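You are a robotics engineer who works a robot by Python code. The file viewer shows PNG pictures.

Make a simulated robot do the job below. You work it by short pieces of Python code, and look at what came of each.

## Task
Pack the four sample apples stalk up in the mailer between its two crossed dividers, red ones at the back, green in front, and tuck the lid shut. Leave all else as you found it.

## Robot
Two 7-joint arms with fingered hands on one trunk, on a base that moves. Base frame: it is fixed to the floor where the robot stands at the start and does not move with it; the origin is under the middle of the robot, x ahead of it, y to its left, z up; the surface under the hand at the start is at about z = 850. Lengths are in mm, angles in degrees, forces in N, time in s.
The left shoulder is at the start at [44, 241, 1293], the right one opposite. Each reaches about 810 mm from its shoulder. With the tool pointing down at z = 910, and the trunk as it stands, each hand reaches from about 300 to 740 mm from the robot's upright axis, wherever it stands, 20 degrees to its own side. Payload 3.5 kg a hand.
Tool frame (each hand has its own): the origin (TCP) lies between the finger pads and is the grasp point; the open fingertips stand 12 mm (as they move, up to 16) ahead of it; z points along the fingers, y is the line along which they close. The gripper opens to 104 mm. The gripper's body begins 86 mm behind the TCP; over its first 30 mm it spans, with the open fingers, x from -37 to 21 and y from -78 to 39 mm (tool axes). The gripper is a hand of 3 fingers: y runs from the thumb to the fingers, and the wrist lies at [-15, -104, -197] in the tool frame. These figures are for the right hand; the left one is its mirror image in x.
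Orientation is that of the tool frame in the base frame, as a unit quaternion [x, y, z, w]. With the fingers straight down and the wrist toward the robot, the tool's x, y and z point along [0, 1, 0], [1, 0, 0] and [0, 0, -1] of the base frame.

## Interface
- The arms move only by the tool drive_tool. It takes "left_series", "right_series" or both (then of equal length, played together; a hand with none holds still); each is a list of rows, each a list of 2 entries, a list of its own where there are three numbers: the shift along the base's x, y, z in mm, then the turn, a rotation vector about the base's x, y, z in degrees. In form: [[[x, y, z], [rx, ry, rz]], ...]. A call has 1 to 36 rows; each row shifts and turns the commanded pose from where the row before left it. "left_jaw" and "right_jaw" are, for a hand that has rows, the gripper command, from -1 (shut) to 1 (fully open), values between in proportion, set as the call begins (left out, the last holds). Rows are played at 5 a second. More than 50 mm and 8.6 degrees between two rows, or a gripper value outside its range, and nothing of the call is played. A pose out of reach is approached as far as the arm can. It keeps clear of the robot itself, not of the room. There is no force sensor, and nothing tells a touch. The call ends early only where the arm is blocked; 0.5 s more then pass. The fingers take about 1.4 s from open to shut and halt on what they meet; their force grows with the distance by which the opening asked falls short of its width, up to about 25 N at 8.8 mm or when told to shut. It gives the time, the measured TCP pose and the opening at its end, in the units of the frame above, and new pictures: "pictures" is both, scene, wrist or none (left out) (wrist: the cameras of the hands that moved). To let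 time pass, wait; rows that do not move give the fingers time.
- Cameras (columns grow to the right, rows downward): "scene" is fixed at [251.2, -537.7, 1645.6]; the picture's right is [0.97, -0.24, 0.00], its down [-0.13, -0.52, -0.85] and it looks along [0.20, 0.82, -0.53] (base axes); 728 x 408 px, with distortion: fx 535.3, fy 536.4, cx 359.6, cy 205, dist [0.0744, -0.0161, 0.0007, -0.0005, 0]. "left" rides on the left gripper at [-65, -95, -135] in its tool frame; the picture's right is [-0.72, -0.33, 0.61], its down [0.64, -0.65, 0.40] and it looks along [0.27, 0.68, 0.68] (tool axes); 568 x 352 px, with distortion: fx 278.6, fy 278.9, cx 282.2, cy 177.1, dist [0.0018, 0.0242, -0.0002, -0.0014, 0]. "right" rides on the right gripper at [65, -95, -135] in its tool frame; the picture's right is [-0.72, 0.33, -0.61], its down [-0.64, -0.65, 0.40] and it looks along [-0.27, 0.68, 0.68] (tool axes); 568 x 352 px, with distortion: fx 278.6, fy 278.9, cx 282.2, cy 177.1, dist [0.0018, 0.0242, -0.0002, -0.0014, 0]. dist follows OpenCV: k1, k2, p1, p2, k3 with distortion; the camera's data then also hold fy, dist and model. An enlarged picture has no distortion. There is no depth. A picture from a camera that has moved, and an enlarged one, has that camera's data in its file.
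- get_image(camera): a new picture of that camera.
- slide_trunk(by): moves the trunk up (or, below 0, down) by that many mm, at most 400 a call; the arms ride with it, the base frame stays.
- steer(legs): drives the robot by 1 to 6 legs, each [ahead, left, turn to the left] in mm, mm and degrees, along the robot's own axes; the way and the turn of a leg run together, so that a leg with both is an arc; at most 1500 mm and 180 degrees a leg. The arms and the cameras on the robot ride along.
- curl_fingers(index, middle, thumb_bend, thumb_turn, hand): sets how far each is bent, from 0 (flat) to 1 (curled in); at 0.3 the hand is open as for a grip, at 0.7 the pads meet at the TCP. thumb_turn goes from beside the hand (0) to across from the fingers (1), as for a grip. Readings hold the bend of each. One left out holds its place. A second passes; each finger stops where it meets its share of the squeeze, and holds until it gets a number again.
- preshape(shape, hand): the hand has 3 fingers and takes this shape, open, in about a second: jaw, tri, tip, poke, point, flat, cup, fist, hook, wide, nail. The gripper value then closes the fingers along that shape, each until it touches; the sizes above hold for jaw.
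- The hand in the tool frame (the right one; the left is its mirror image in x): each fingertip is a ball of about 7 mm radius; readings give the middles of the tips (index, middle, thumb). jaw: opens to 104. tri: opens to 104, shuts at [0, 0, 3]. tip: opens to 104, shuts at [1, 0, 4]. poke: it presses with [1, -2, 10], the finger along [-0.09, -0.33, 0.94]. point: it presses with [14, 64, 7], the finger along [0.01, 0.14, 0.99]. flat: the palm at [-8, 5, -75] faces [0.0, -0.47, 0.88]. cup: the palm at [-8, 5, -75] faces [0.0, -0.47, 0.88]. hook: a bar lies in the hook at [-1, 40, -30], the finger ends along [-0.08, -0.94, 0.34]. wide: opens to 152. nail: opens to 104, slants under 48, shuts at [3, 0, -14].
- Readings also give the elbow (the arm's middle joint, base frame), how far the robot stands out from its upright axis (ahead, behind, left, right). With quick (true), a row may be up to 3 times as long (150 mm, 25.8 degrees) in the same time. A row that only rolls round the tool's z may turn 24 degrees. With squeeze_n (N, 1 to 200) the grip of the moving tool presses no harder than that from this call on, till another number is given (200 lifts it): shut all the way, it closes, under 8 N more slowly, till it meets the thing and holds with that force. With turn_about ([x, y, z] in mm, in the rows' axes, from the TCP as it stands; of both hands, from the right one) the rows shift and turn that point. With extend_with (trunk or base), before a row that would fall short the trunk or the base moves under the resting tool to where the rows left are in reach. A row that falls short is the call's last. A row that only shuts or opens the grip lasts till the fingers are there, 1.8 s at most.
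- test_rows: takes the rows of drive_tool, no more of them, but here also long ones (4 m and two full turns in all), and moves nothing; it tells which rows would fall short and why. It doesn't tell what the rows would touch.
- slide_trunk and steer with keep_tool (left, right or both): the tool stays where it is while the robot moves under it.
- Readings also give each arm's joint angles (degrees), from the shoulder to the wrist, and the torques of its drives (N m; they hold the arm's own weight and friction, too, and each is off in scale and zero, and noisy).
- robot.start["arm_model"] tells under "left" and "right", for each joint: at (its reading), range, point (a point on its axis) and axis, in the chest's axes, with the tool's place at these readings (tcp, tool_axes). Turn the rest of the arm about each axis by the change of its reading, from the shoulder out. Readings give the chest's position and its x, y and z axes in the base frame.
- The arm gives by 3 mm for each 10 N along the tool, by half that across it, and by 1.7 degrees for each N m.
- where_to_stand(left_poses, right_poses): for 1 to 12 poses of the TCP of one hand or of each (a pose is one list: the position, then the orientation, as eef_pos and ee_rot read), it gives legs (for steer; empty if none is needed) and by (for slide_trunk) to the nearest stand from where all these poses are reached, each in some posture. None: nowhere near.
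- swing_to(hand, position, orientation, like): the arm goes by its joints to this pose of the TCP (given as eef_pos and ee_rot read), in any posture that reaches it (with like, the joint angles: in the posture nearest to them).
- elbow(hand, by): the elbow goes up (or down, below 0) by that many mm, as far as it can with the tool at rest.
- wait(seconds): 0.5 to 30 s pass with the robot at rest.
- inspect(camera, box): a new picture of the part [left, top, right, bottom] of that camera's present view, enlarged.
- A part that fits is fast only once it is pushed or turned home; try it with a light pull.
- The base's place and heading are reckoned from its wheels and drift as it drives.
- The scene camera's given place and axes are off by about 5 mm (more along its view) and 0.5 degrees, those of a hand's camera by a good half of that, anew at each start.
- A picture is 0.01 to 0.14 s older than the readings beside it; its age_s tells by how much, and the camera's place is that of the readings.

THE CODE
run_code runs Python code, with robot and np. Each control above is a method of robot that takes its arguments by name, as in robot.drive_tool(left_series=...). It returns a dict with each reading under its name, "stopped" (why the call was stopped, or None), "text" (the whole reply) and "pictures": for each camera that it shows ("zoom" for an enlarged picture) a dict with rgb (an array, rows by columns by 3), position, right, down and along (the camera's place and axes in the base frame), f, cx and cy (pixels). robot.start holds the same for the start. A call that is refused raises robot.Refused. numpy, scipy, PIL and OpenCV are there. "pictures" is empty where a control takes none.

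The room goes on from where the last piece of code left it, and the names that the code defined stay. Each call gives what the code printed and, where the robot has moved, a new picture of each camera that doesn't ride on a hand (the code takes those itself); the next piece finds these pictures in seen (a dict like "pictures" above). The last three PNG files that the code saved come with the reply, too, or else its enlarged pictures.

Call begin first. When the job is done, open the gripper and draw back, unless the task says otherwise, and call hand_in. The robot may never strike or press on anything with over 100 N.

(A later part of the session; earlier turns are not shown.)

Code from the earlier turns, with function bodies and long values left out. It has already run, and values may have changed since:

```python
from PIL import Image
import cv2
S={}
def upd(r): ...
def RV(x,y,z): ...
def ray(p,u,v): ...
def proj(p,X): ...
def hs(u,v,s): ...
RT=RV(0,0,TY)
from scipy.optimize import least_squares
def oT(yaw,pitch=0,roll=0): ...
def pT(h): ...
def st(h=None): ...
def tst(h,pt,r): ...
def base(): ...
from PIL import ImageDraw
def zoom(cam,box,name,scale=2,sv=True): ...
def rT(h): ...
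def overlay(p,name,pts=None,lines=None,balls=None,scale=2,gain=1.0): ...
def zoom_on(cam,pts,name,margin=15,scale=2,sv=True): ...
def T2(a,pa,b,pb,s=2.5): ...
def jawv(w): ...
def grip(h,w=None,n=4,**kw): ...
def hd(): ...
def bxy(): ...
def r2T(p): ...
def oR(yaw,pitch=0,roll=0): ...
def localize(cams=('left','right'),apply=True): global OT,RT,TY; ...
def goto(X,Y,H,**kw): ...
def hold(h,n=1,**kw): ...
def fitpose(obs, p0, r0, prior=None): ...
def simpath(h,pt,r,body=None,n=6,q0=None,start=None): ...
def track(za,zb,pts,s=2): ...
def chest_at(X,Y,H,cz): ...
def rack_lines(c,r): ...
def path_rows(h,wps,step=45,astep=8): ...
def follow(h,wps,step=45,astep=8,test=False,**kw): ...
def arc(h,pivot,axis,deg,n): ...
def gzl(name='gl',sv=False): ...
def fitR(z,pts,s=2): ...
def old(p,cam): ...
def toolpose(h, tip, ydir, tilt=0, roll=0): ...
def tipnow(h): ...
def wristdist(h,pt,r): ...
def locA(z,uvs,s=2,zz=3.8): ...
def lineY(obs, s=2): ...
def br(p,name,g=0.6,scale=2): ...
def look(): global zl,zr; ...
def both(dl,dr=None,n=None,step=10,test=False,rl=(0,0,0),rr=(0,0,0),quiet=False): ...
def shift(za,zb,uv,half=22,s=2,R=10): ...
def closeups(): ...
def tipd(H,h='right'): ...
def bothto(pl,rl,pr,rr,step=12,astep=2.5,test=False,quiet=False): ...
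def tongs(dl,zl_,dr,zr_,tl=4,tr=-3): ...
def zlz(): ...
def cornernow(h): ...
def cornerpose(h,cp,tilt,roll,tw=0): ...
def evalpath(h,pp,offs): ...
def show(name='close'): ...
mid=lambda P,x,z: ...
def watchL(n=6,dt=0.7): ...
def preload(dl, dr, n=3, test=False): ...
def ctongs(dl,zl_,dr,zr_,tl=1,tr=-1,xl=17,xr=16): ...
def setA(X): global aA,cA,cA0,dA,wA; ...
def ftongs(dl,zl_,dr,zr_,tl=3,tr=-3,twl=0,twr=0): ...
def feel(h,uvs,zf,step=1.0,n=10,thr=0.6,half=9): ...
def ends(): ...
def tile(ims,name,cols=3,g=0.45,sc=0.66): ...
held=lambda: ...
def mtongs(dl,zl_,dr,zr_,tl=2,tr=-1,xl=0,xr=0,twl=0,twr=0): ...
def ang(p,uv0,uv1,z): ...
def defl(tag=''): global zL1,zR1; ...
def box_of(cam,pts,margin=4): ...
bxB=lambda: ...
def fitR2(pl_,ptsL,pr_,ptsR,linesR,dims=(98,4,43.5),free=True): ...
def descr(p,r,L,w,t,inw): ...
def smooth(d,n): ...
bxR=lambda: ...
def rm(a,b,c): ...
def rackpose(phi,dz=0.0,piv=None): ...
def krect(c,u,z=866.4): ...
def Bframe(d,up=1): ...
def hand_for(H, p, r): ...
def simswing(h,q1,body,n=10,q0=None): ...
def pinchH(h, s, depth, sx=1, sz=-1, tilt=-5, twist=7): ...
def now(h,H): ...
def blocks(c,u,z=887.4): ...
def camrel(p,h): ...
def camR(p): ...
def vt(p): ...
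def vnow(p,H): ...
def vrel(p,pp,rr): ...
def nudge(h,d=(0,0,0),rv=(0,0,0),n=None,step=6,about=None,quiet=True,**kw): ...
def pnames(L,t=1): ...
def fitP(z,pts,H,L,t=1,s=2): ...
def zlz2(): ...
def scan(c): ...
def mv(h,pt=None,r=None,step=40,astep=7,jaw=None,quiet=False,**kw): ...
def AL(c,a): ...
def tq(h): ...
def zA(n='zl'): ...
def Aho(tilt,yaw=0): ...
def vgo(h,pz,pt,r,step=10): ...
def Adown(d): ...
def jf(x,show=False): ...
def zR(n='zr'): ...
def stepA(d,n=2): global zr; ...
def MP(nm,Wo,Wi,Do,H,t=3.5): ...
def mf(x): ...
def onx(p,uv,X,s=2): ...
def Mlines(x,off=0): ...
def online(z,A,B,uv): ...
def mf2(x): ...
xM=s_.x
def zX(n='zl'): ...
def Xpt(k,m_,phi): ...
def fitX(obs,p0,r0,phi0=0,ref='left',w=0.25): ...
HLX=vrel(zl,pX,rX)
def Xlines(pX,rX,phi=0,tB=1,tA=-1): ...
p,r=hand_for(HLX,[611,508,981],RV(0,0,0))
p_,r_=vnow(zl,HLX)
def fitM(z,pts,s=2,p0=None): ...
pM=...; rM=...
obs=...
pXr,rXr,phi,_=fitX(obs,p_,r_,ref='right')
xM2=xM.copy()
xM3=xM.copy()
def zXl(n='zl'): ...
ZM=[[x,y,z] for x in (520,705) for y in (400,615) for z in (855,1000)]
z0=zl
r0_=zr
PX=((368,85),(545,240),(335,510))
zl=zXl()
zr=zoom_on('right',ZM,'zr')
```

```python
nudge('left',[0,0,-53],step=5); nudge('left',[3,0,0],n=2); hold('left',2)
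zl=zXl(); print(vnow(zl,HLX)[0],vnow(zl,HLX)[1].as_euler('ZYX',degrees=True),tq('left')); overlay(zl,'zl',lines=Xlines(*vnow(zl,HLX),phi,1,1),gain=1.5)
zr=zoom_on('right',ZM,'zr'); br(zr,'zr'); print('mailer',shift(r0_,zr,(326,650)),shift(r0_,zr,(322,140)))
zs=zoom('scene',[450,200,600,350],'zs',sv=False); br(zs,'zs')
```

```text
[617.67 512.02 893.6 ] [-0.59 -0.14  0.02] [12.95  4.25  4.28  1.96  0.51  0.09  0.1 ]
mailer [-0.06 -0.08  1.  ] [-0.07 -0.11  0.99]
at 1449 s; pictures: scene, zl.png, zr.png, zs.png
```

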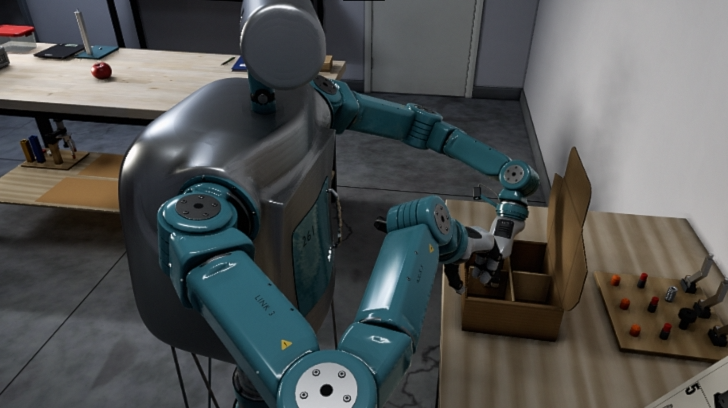

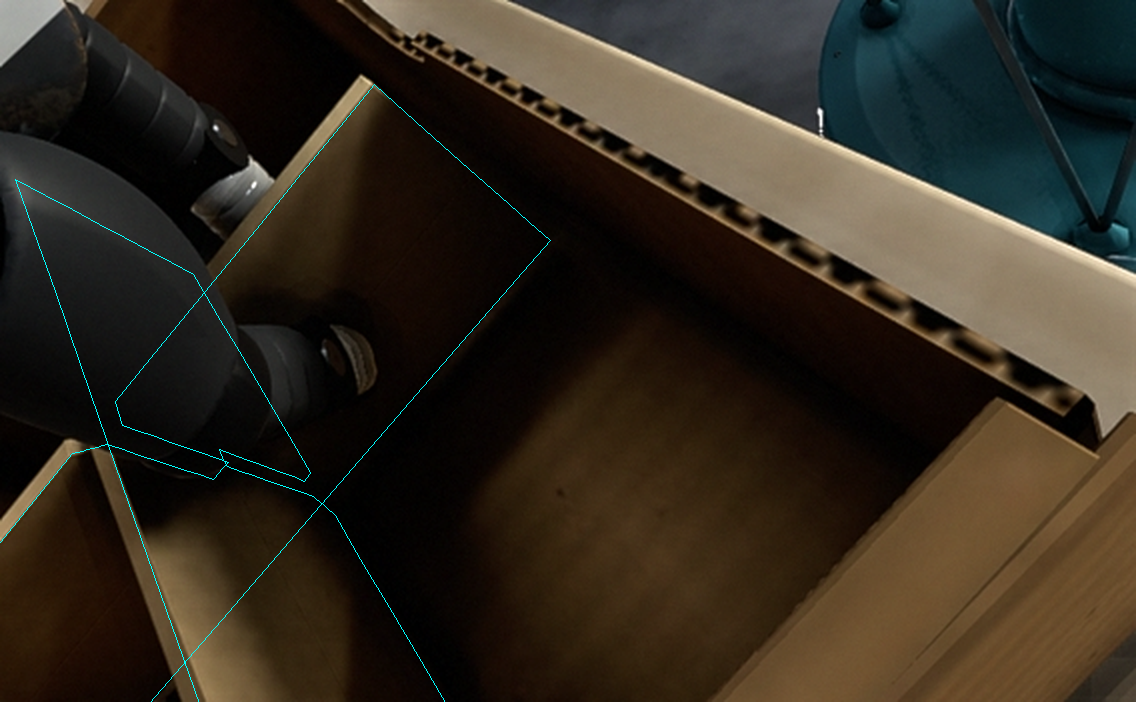

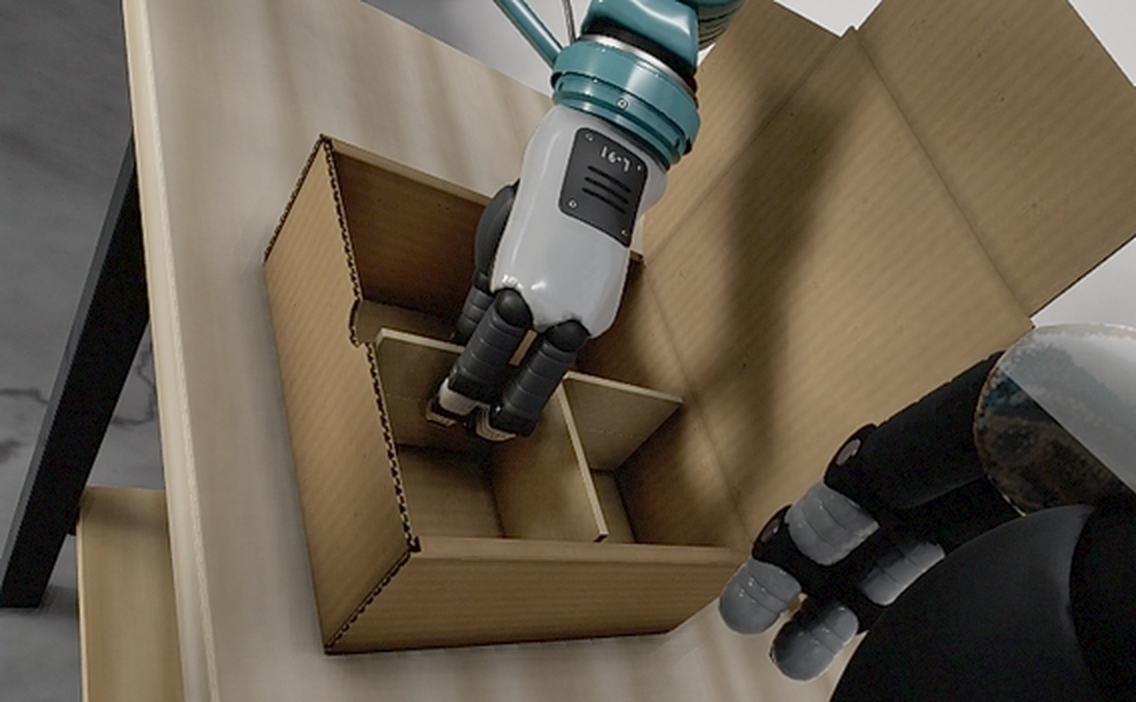

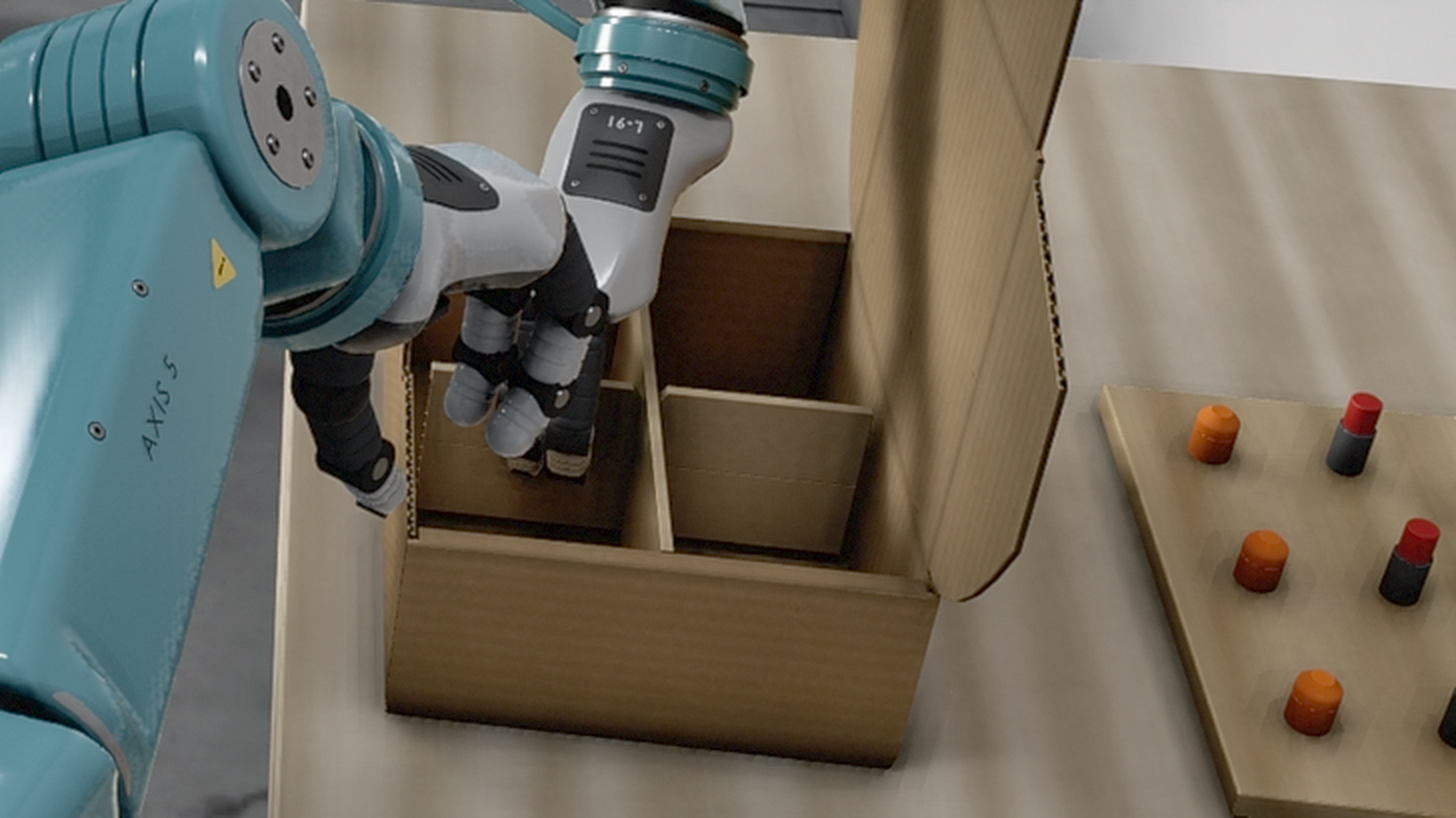

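```python
obs=[(zr,'B',(-81,-1.9,34),(385,336)),(zr,'B',(-81,1.9,34),(382,327)),(zr,'B',(81,-1.9,34),(683,404)),(zr,'B',(81,-1.9,-34),(613,471)),(zr,'B',(6.5,-1.9,34),(568,377)),(zr,'A',(-1.9,-91,34),(601,537)),(zr,'A',(1.9,-91,34),(609,536))]
pXr,rXr,phi,_=fitX(obs,*vnow(zl,HLX),ref='right')
print('cross in mailer',rM.inv().apply(pXr-pM),(rM.inv()*rXr).as_euler('ZYX',degrees=True))
z0=zl; t0=tq('left'); r1_=zr
for i in range(5):
    nudge('left',[0,0,-1.5],n=1); hold('left',1); zl=zXl(); zr=zoom_on('right',ZM,'zr',sv=False) if False else zoom_on('right',ZM,'zr')
    print(i,(tq('left')-t0).round(1)[[0,1,3]],shift(z0,zl,(365,88),half=12),shift(r1_,zr,(676,402),half=8,R=6),shift(r1_,zr,(603,530),half=8,R=6))
    if (tq('left')-t0)[0]<-1.5 or np.abs(shift(z0,zl,(365,88),half=12)[:2]).max()>1.5: break
br(zr,'zr')
```

```text
rms 0.26 max 0.5 p [620.04 509.69 897.82] ypr [-0.32  1.05 -0.17] skew -1.2 off [0. 0. 0.]
cross in mailer [ 1.48 -0.95 43.28] [-0.12  1.36 -0.24]
0 [ 0.1 -0.7 -0.1] [-0.07 -0.06  1.  ] [-0.14  0.68  0.97] [-0.8   0.33  0.93]
1 [-0.1  0.2  0.1] [-0.13 -0.1   0.99] [-0.99  1.81  0.98] [-1.18  1.79  0.9 ]
2 [-0.  -0.5  0. ] [-0.26 -0.24  0.96] [-2.07  2.9   0.97] [-2.88  2.75  0.85]
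3 [-0.3 -0.5 -0.1] [ 0.54 -0.45  0.92] [-2.79  3.04  0.98] [-3.89  3.    0.76]
4 [-0.8 -0.2 -0.3] [-0.85 -0.8   0.94] [-2.79  3.84  0.97] [-3.8   2.8   0.75]
at 1453 s; pictures: scene, zr.png
```

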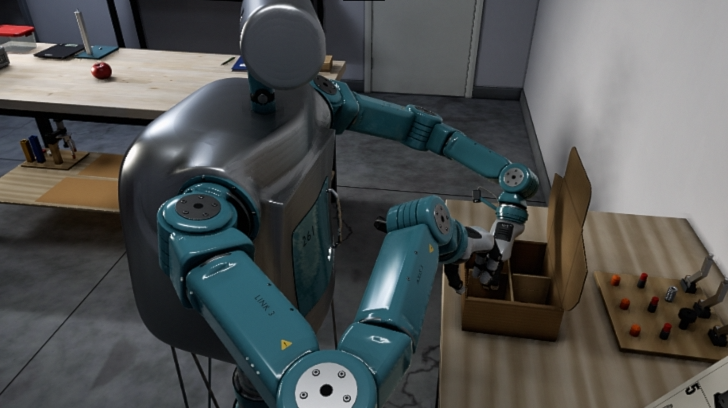

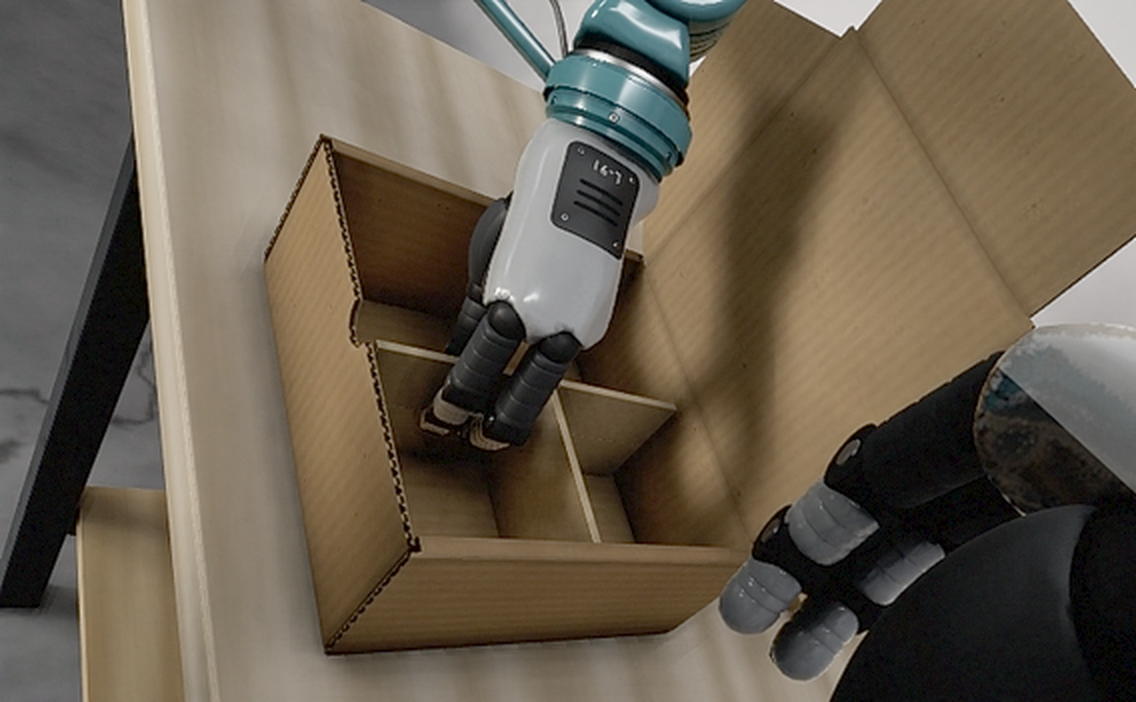

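```python
nudge('left',[2.5,0.7,0.5],n=2); grip('left',26,n=3); nudge('left',[-1,0,75],step=10); nudge('left',[-30,40,60],step=25)
mv('left',[520,700,1080],oT(-30,5)); hold('left',2)
zr=zoom_on('right',ZM,'zr'); br(zr,'zr'); print('mailer',shift(r0_,zr,(326,650)),shift(r0_,zr,(322,140)))
zl=zoom_on('left',ZM,'zl'); br(zl,'zl')
```

```text
left w 26.4 [[-5.6, 19.4, 3.9], [10.9, 20.2, 3.0], [0.1, -21.6, 3.8]] [0.6, 0.61, 0.6, 1.0] None
left T [ 521.5  700.2 1080.3] ypr [-29.8   5.5  -0.2] w 26.4 q [68, 105, -59, 133, 92, -46, 8] elb [ 179.  912. 1272.] stop None
mailer [ 0.   -0.07  1.  ] [-0.01 -0.04  0.99]
at 1462 s; pictures: scene, zr.png, zl.png
```

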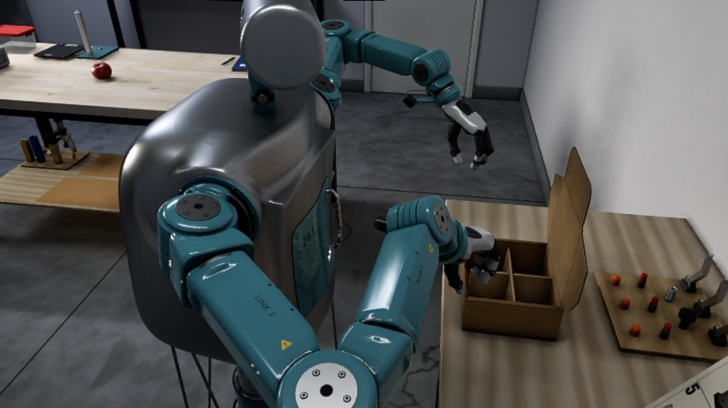

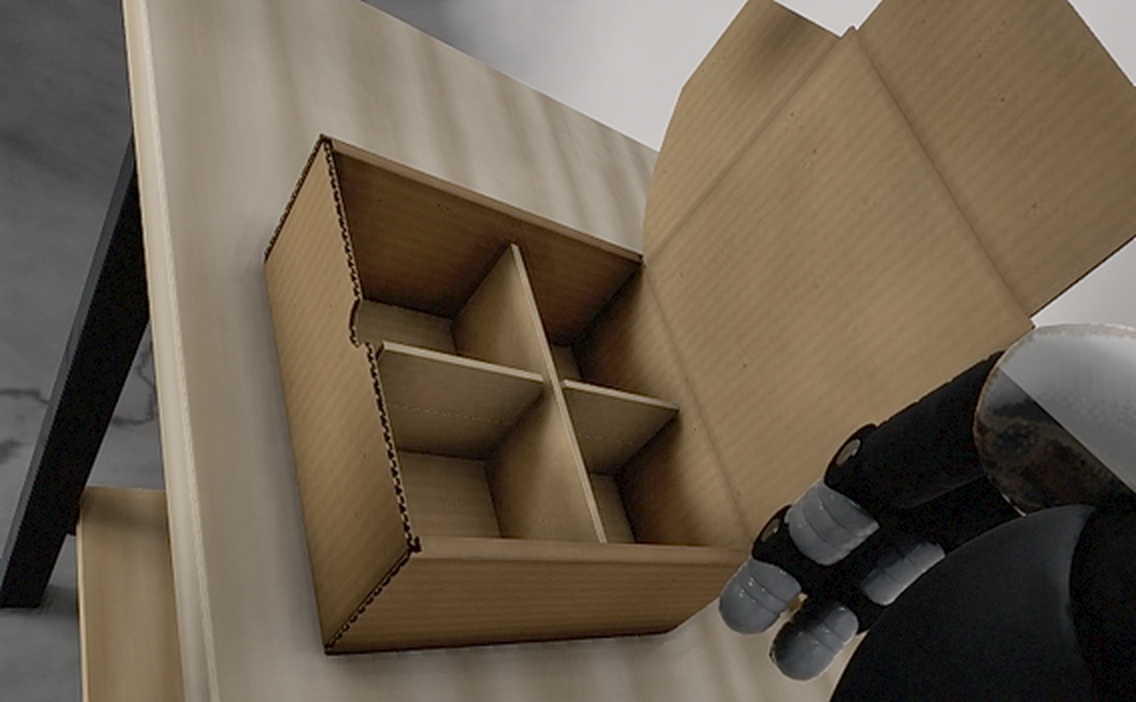

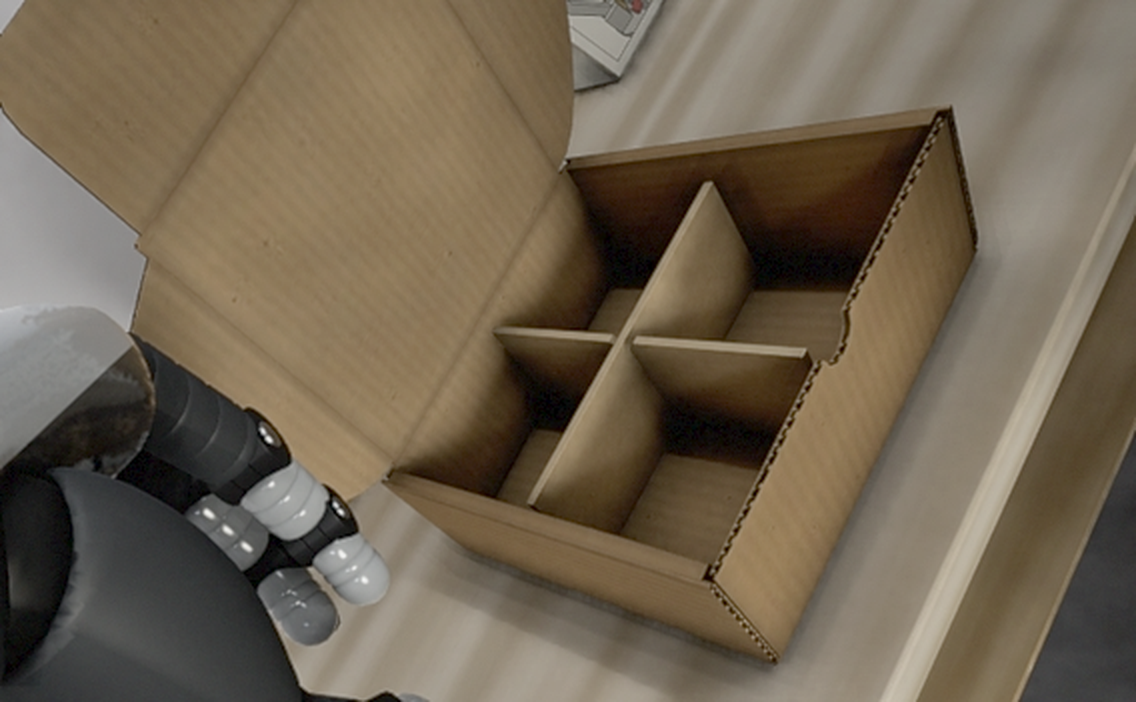

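```python
mv('right',[560,290,1080],oT(0,0),jaw=jawv(70))
r=oT(-72,35); pt=np.array([560,600,1130])-(RT.inv()*r).apply([-65,-95,-135]); print(pt)
tst('left',pt,r)
simpath('left',pt,r,n=3)
```

```text
right T [ 560.3  289.9 1080.4] ypr [-0.1 -0.1 -0.1] w 67.8 q [92, 26, -78, 120, 55, -98, 82] elb [ 422.    3. 1225.] stop None
[ 669.79  472.43 1073.9 ]
every row is in reach
left fingertips at the last pose, as now bent (base frame): [[792.0, 121.0, 1082.0], [809.0, 119.0, 1083.0], [803.0, 154.0, 1060.0]]
[67, 90, -60, 127, 95, -39, -3] 0.0 elb [ 251.  910. 1235.] wr [ 477.  746. 1240.] 
[64, 72, -58, 114, 106, -36, -24] 0.0 elb [ 324.  882. 1188.] wr [ 544.  711. 1209.] 
[61, 51, -51, 95, 118, -44, -51] 0.0 elb [ 392.  818. 1132.] wr [ 623.  666. 1176.]
at 1464 s; pictures: scene
```

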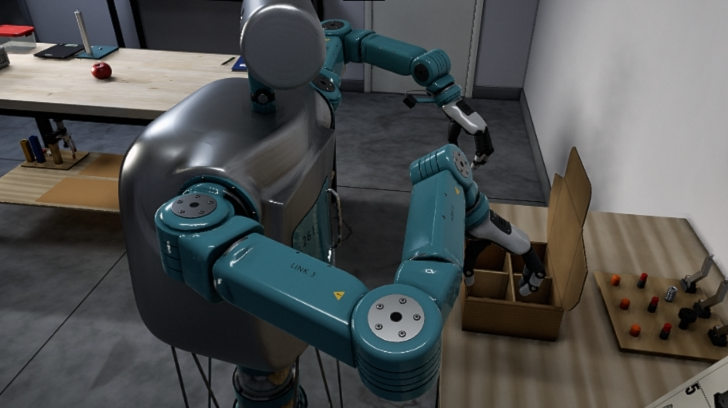

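```python
goto(bxy()[0]-130,bxy()[1],hd())
pr_=pT('right'); pt=pr_+[0,320,35]-(RT.inv()*r).apply([-65,-95,-135]); tst('left',pt,r); mv('left',pt,r)
def profile(name,xp=4):
    hold('right',1); t_,r_=pT('right'),rT('right')
    z=zoom_on('left',[t_+r_.apply([0,a,b]) for a in (-75,80) for b in (-100,15)],'tmp')
    ys=np.arange(-85,85,0.2); zs=np.arange(-105,20,0.2); Y,Z=np.meshgrid(ys,zs)
    uv=proj(z,t_+r_.apply(np.c_[np.full(Y.size,xp),Y.ravel(),Z.ravel()])).reshape(*Y.shape,2).astype(np.float32)
    im=Image.fromarray(cv2.remap(np.clip(255*(z['rgb']/255.)**0.6,0,255).astype(np.uint8),uv[...,0],uv[...,1],cv2.INTER_CUBIC)); d=ImageDraw.Draw(im)
    for y in range(-80,81,10): d.line([(y+85)*5,0,(y+85)*5,625],fill=(0,200,255) if y%50 else (255,0,0)); d.text(((y+85)*5+2,612),str(y),fill=(255,255,0))
    for zz in range(-100,20,10): d.line([0,(zz+105)*5,850,(zz+105)*5],fill=(0,200,255) if zz%50 else (255,0,0)); d.text((2,(zz+105)*5),str(zz),fill=(255,255,0))
    for t in S['right_fingertips']: d.ellipse([(t[1]+85-7)*5,(t[2]+105-7)*5,(t[1]+85+7)*5,(t[2]+105+7)*5],outline=(0,255,0))
    im.save(name+'.png'); print(name,S['right_gripper_width'],S['right_fingertips'])
profile('pf70'); grip('right',52,n=3); profile('pf52')
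```

```text
base T [-18.95 382.27] -5.409952920414877 out [526.0, 240.0, 607.0, 409.0] chest z 1237.7
every row is in reach
left fingertips at the last pose, as now bent (base frame): [[678.0, 182.0, 1067.0], [695.0, 181.0, 1067.0], [689.0, 215.0, 1044.0]]
left T [ 543.3  479.2 1058.2] ypr [-71.8  35.   -0.1] w 26.7 q [61, 52, -54, 92, 123, -42, -56] elb [ 258.  820. 1134.] stop None
pf70 67.8 [[6.3, 41.7, 4.4], [-10.6, 41.6, 3.6], [-0.3, -43.5, 2.5]]
right w 51.9 [[4.6, 33.1, 4.4], [-10.8, 32.7, 4.3], [-0.1, -33.1, 2.5]] [0.5, 0.5, 0.5, 1.0] None
pf52 51.8 [[4.6, 33.1, 4.4], [-10.8, 32.7, 4.3], [-0.8, -34.0, 2.9]]
at 1471 s; pictures: scene, pf70.png, tmp.png, pf52.png
```

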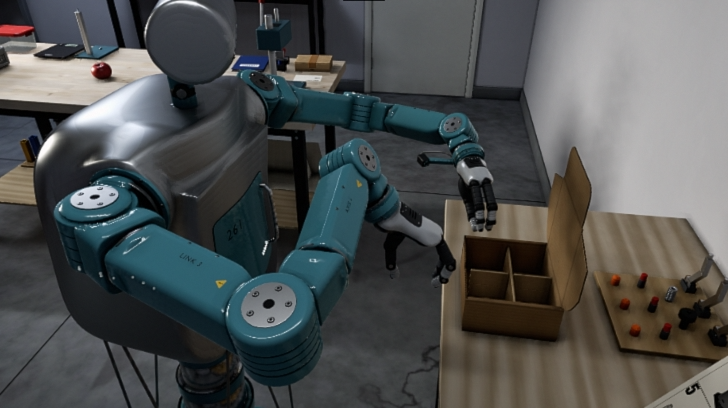

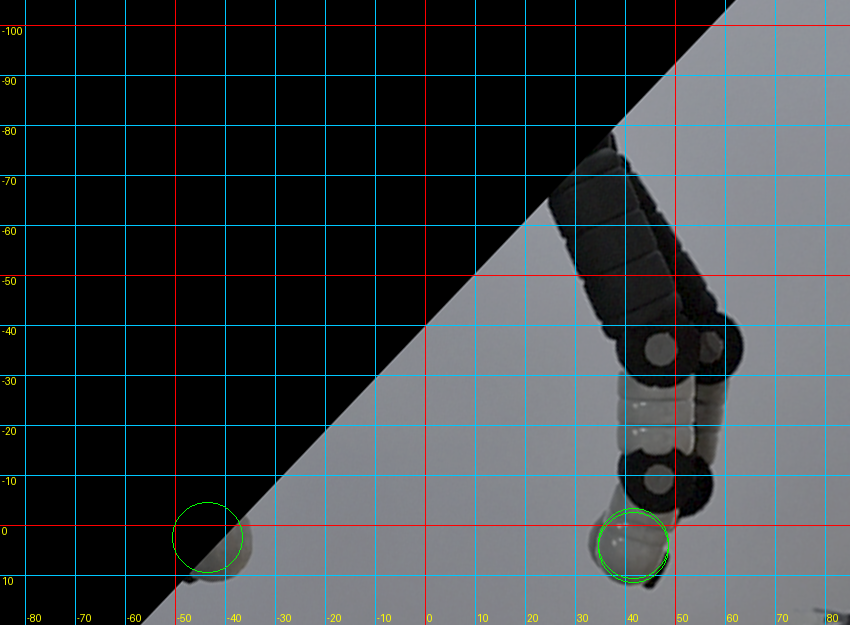

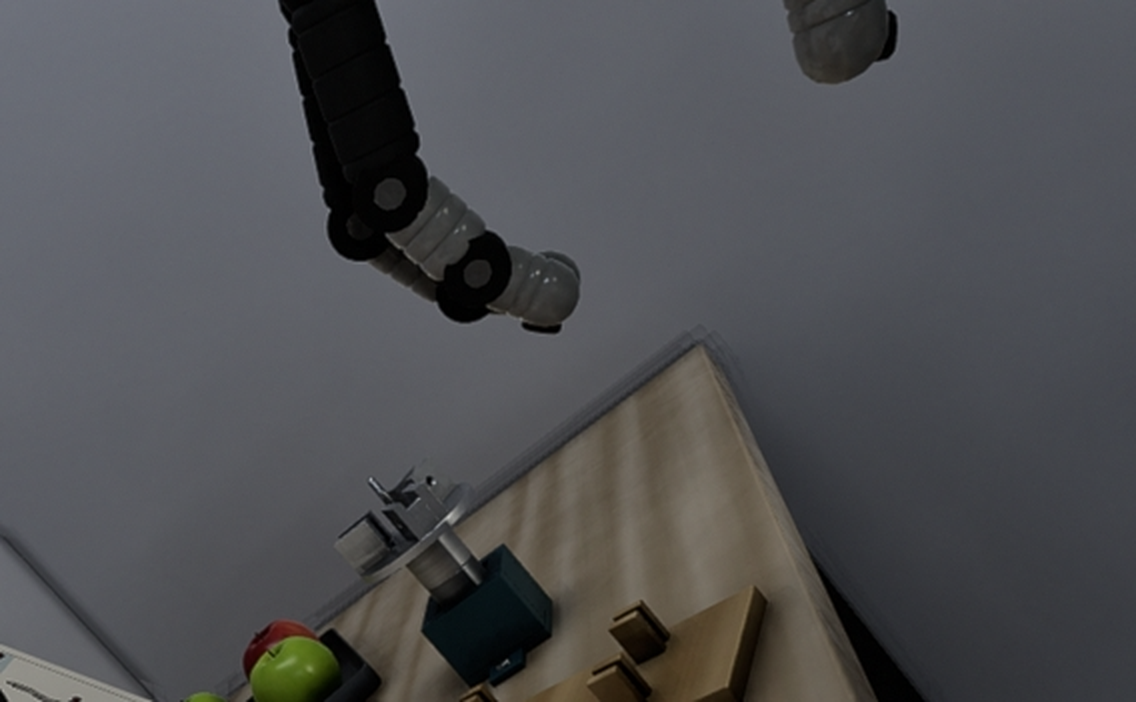

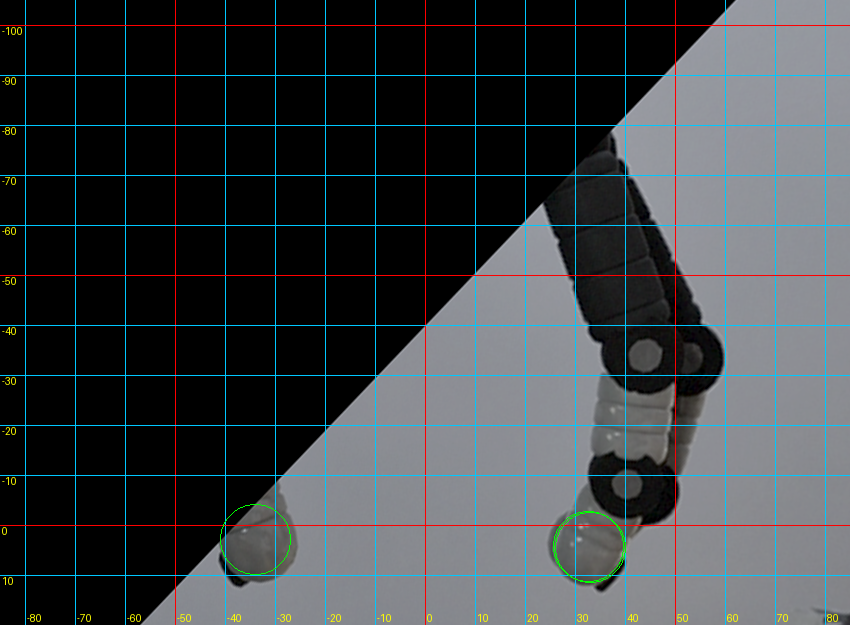

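```python
r=oT(-80,42); pt=pT('right')+[0,320,35]-(RT.inv()*r).apply([-65,-95,-135]); tst('left',pt,r); mv('left',pt,r)
grip('right',66,n=2); profile('pf_jaw')
upd(robot.preshape(shape='tip',hand='right')); grip('right',66,n=3); profile('pf_tip')
upd(robot.preshape(shape='tri',hand='right')); grip('right',66,n=3); profile('pf_tri')
for n in ('pf_jaw','pf_tip','pf_tri'): Image.open(n+'.png').save(n+'b.png')
```

```text
every row is in reach
left fingertips at the last pose, as now bent (base frame): [[650.0, 176.0, 1089.0], [666.0, 172.0, 1090.0], [664.0, 204.0, 1063.0]]
left T [ 522.2  460.4 1077.8] ypr [-80.6  42.    0.6] w 26.7 q [58, 49, -48, 91, 131, -49, -66] elb [ 260.  810. 1115.] stop None
right w 64.7 [[6.7, 39.1, 3.9], [-10.6, 39.9, 4.3], [0.1, -40.1, 3.5]] [0.45, 0.45, 0.46, 0.99] None
pf_jaw 64.7 [[6.7, 39.1, 3.9], [-10.6, 39.9, 4.3], [0.1, -40.1, 3.5]]
right w 69.0 [[-0.4, 39.9, 3.8], [-8.5, -4.6, -47.1], [0.2, -40.9, 2.5]] [0.44, 0.93, 0.43, 1.0] None
pf_tip 69.0 [[-0.4, 39.9, 3.8], [-8.5, -4.6, -47.1], [0.2, -40.9, 2.5]]
right w 66.9 [[9.6, 40.6, 3.8], [-9.1, 39.9, 3.8], [-0.2, -41.6, 3.1]] [0.44, 0.45, 0.45, 0.99] None
pf_tri 66.9 [[9.6, 40.6, 3.8], [-9.1, 39.9, 3.8], [-0.2, -41.6, 3.1]]
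at 1478 s; pictures: scene, pf_jawb.png, pf_tipb.png, pf_trib.png
```

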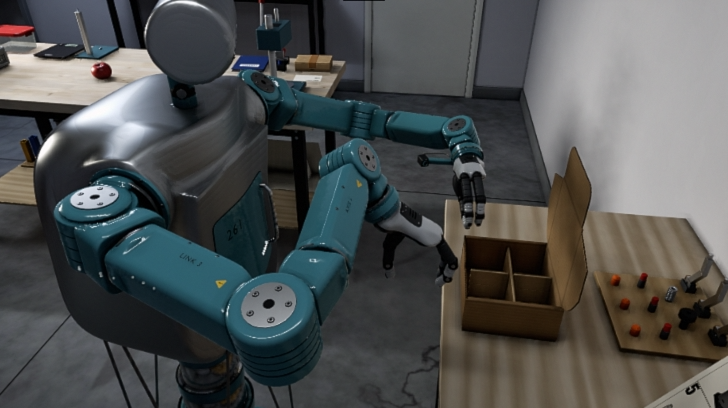

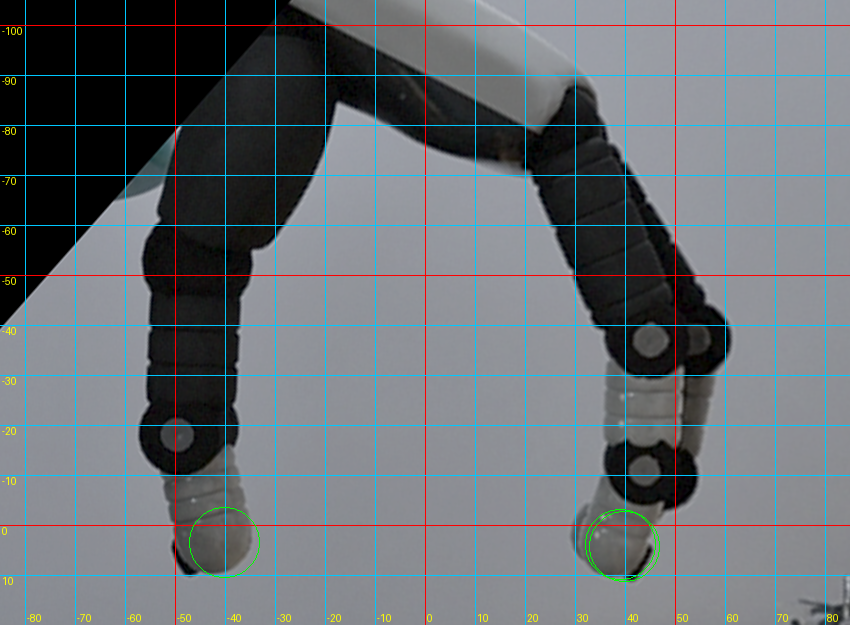

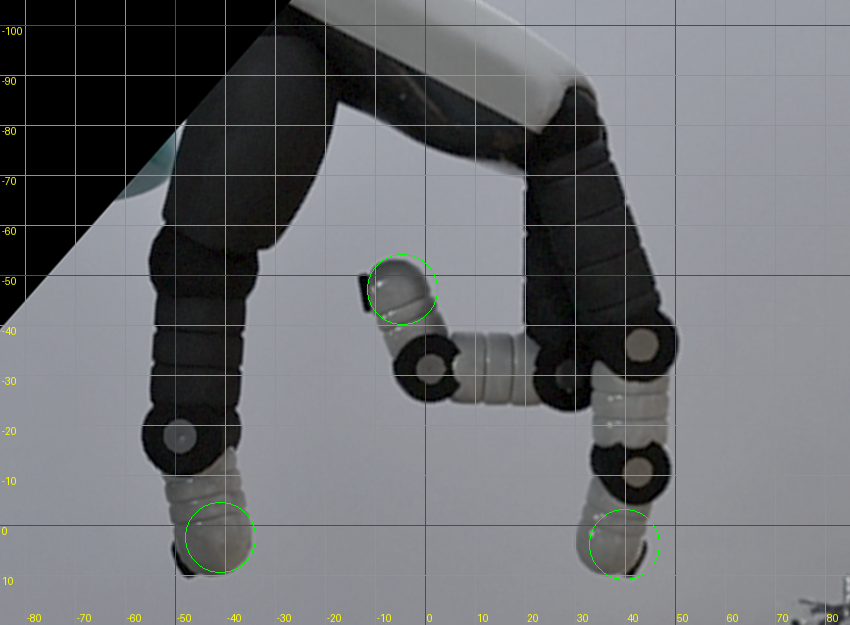

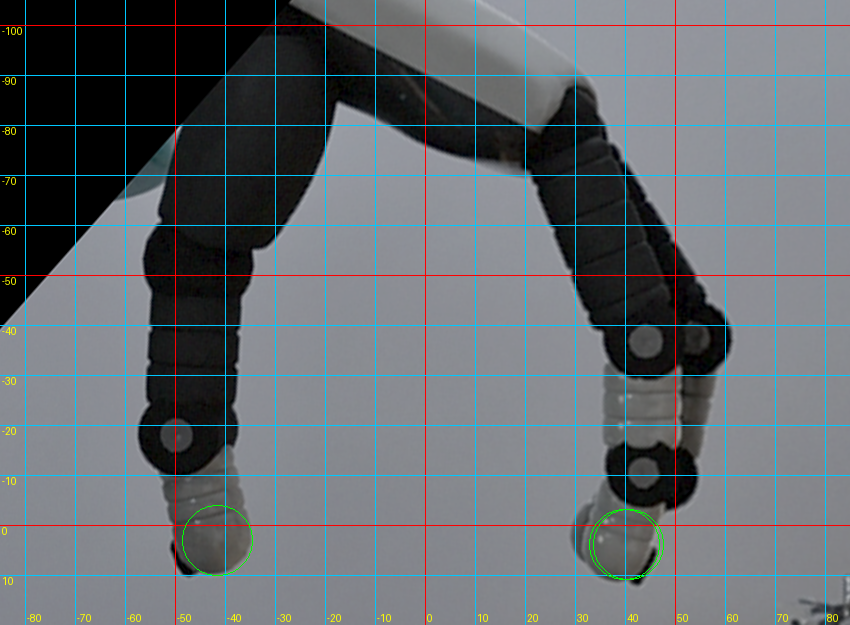

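```python
upd(robot.preshape(shape='jaw',hand='right'))
mv('left',r2T([470,190,1090]),oR(-20,5)); mv('right',r2T([500,-170,1130]),oR(15,10))
goto(20,40,-15); goto(130,20,-15); st(); hold('left',1); localize(); base()
AP0=np.array([[840,-315,890],[932,-278,890],[966,-370,890],[877,-407,890.]])
a1=zoom_on('right',np.r_[AP0+[45,45,40],AP0-[45,45,35],AP0+[45,-45,0],AP0+[-45,45,0]],'a1'); br(a1,'a1')
a2=zoom_on('left',np.r_[AP0+[45,45,40],AP0-[45,45,35],AP0+[45,-45,0],AP0+[-45,45,0]],'a2'); br(a2,'a2')
```

```text
left T [ 466.  527. 1091.] ypr [-25.    5.   -0.1] w 26.7 q [86, 60, -70, 129, 62, -74, 50] elb [ 256.  845. 1219.] stop None
right T [ 460.9  165.3 1131.2] ypr [ 9.6 10.   0.2] w 97.3 q [91, 53, -69, 125, 58, -79, 56] elb [ 200. -107. 1229.] stop None
base T [21.53 33.86] -15.309952920414876 out [571.0, 240.0, 556.0, 533.0] chest z 1239.2
base T [131.26  23.55] -14.909952920414877 out [570.0, 240.0, 556.0, 533.0] chest z 1239.5
left T [ 633.7   87.8 1090.6] ypr [-35.    4.9  -0.1] w 26.7 q [86, 60, -70, 129, 62, -74, 49] elb [ 482.  435. 1216.] stop None
right T [ 568.  -268.6 1130.9] ypr [-0.3  9.9  0.2] w 97.3 q [91, 53, -69, 125, 58, -79, 56] elb [ 264. -496. 1230.] stop None
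drift [-0.96  2.21  0.57 -0.52] n [1086, 979] rms 0.3863359535522372
base T [130.66  25.71] -14.336417628329563 out [571.0, 240.0, 556.0, 533.0] chest z 1238.3
at 1493 s; pictures: scene, a1.png, a2.png
```

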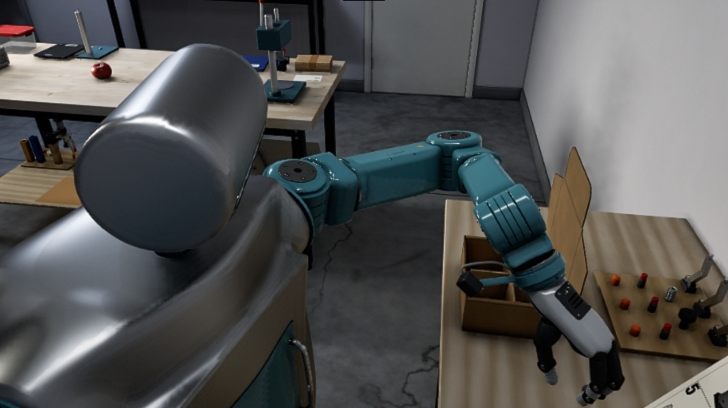

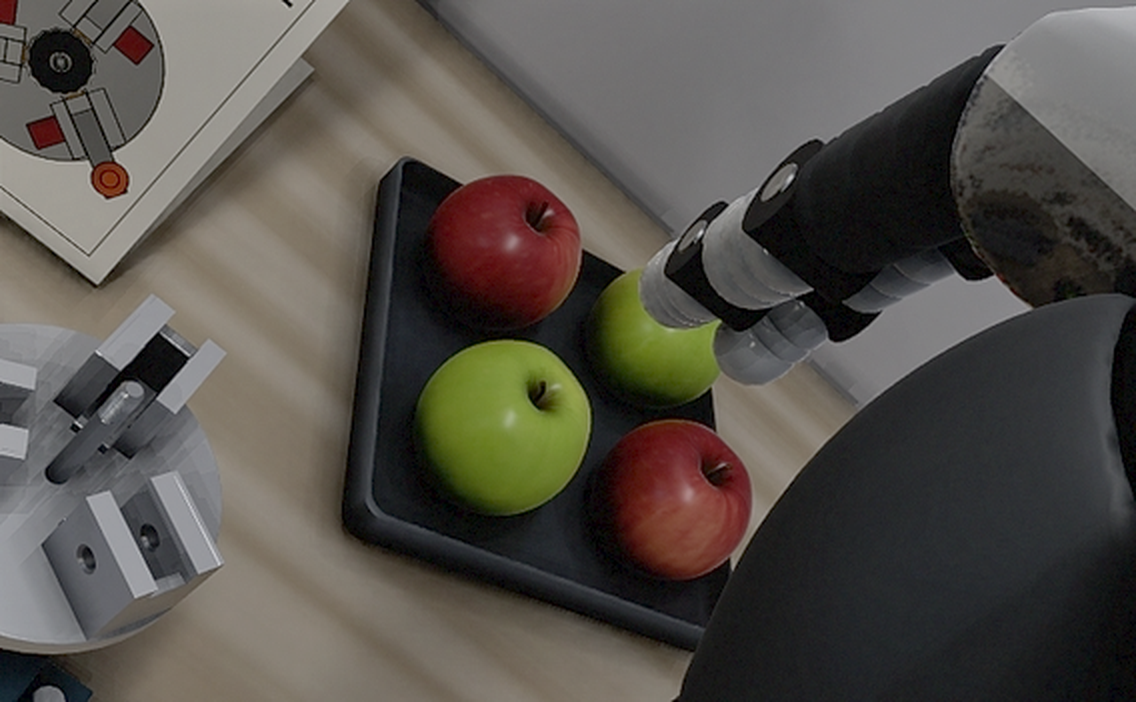

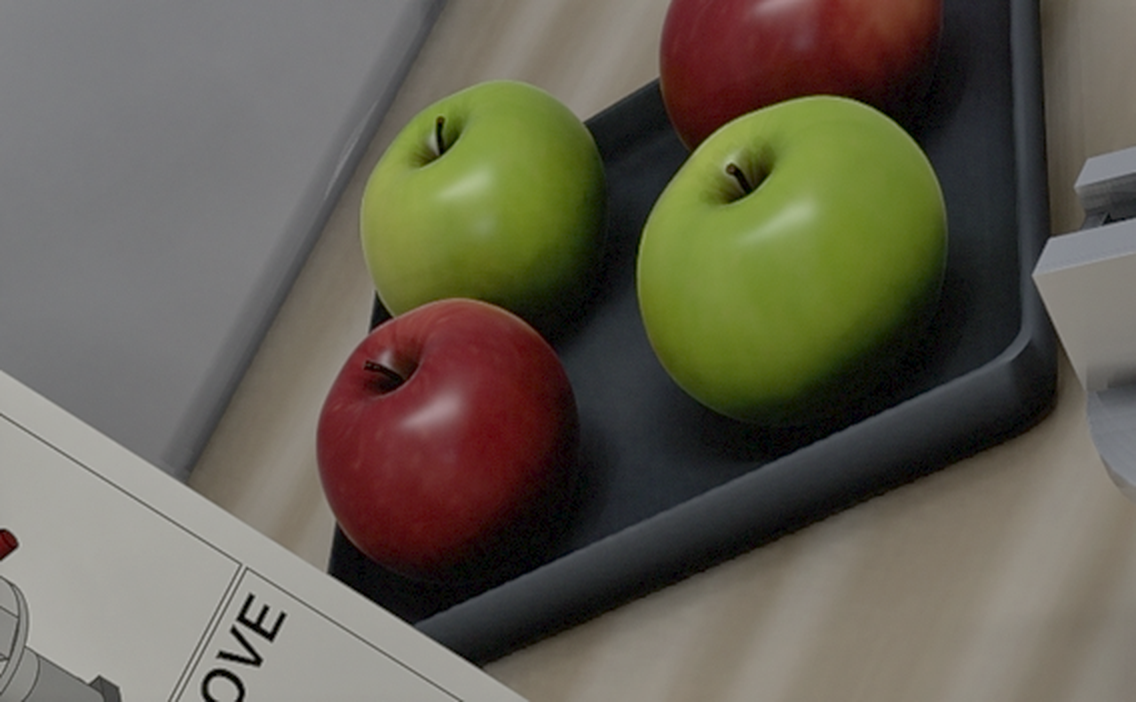

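```python
SIL={'G1':[(a1,[(415,428),(506,339),(592,420),(500,516),(442,364),(563,363),(565,485),(438,488)]),(a2,[(638,280),(825,96),(947,235),(775,425),(690,152),(912,138),(670,375)])],
'R1':[(a1,[(426,250),(508,175),(582,246),(497,330),(452,195),(556,196),(562,300)]),(a2,[(317,438),(462,298),(579,425),(440,583),(345,362),(545,340),(350,535)])],
'G2':[(a1,[(585,338),(655,408),(610,285),(705,390)]),(a2,[(361,222),(503,80),(607,195),(405,125),(578,120),(380,300)])],
'R2':[(a1,[(678,420),(753,495),(675,580),(597,505),(625,437),(728,445),(730,557)]),(a2,[(660,70),(943,15),(690,150),(672,0)])]}
def fitsph(obs,c0,s=2,el=None):
    def f(x):
        k=np.array([1,1,1/(el or x[4])]); res=[]
        for z,uvs in obs:
            for uv in uvs:
                o,w=ray(z,*hs(*uv,s)); o=(o-x[:3])*k; w=w*k; w=w/np.linalg.norm(w); res.append(np.linalg.norm(np.cross(o,w))-x[3])
        return np.r_[res,2*(x[4]-0.93)]
    s_=least_squares(f,np.r_[c0,35,0.93]); return s_.x,np.std(s_.fun)
APP={}
for k,c0 in zip(('G1','R1','G2','R2'),AP0):
    APP[k],e=fitsph(SIL[k],c0); print(k,APP[k].round(2),round(e,2))
print('stalk tips',T2(a1,(545,385),a2,(731,167),2),T2(a1,(545,204),a2,(368,366),2))
print('dimples',T2(a1,(534,405),a2,(749,192),2),T2(a1,(533,227),a2,(402,383),2))
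print('tray corner rim',T2(a1,(360,503),a2,(1030,355),2))
overlay(a1,'a1',balls=[(v[:3],v[3]) for v in APP.values()],gain=1.3); overlay(a2,'a2',balls=[(v[:3],v[3]) for v in APP.values()],gain=1.3)
```

```text
G1 [ 842.81 -329.13  884.68   36.22    1.03] 0.52
R1 [ 933.17 -291.78  884.41   35.41    1.05] 0.53
G2 [ 967.21 -382.99  883.44   35.96    1.01] 0.28
R2 [ 876.8  -418.66  885.98   36.45    0.94] 0.5
stalk tips (array([ 841.27, -325.58,  918.13]), [0.6, 0.6]) (array([ 937.01, -288.59,  918.11]), [0.6, 0.6])
dimples (array([ 842.8 , -329.75,  906.29]), [0.5, 0.5]) (array([ 934.01, -292.14,  906.88]), [0.0, 0.0])
tray corner rim (array([ 774.71, -295.91,  871.32]), [1.2, 1.2])
at 1493 s; pictures: a1.png, a2.png
```

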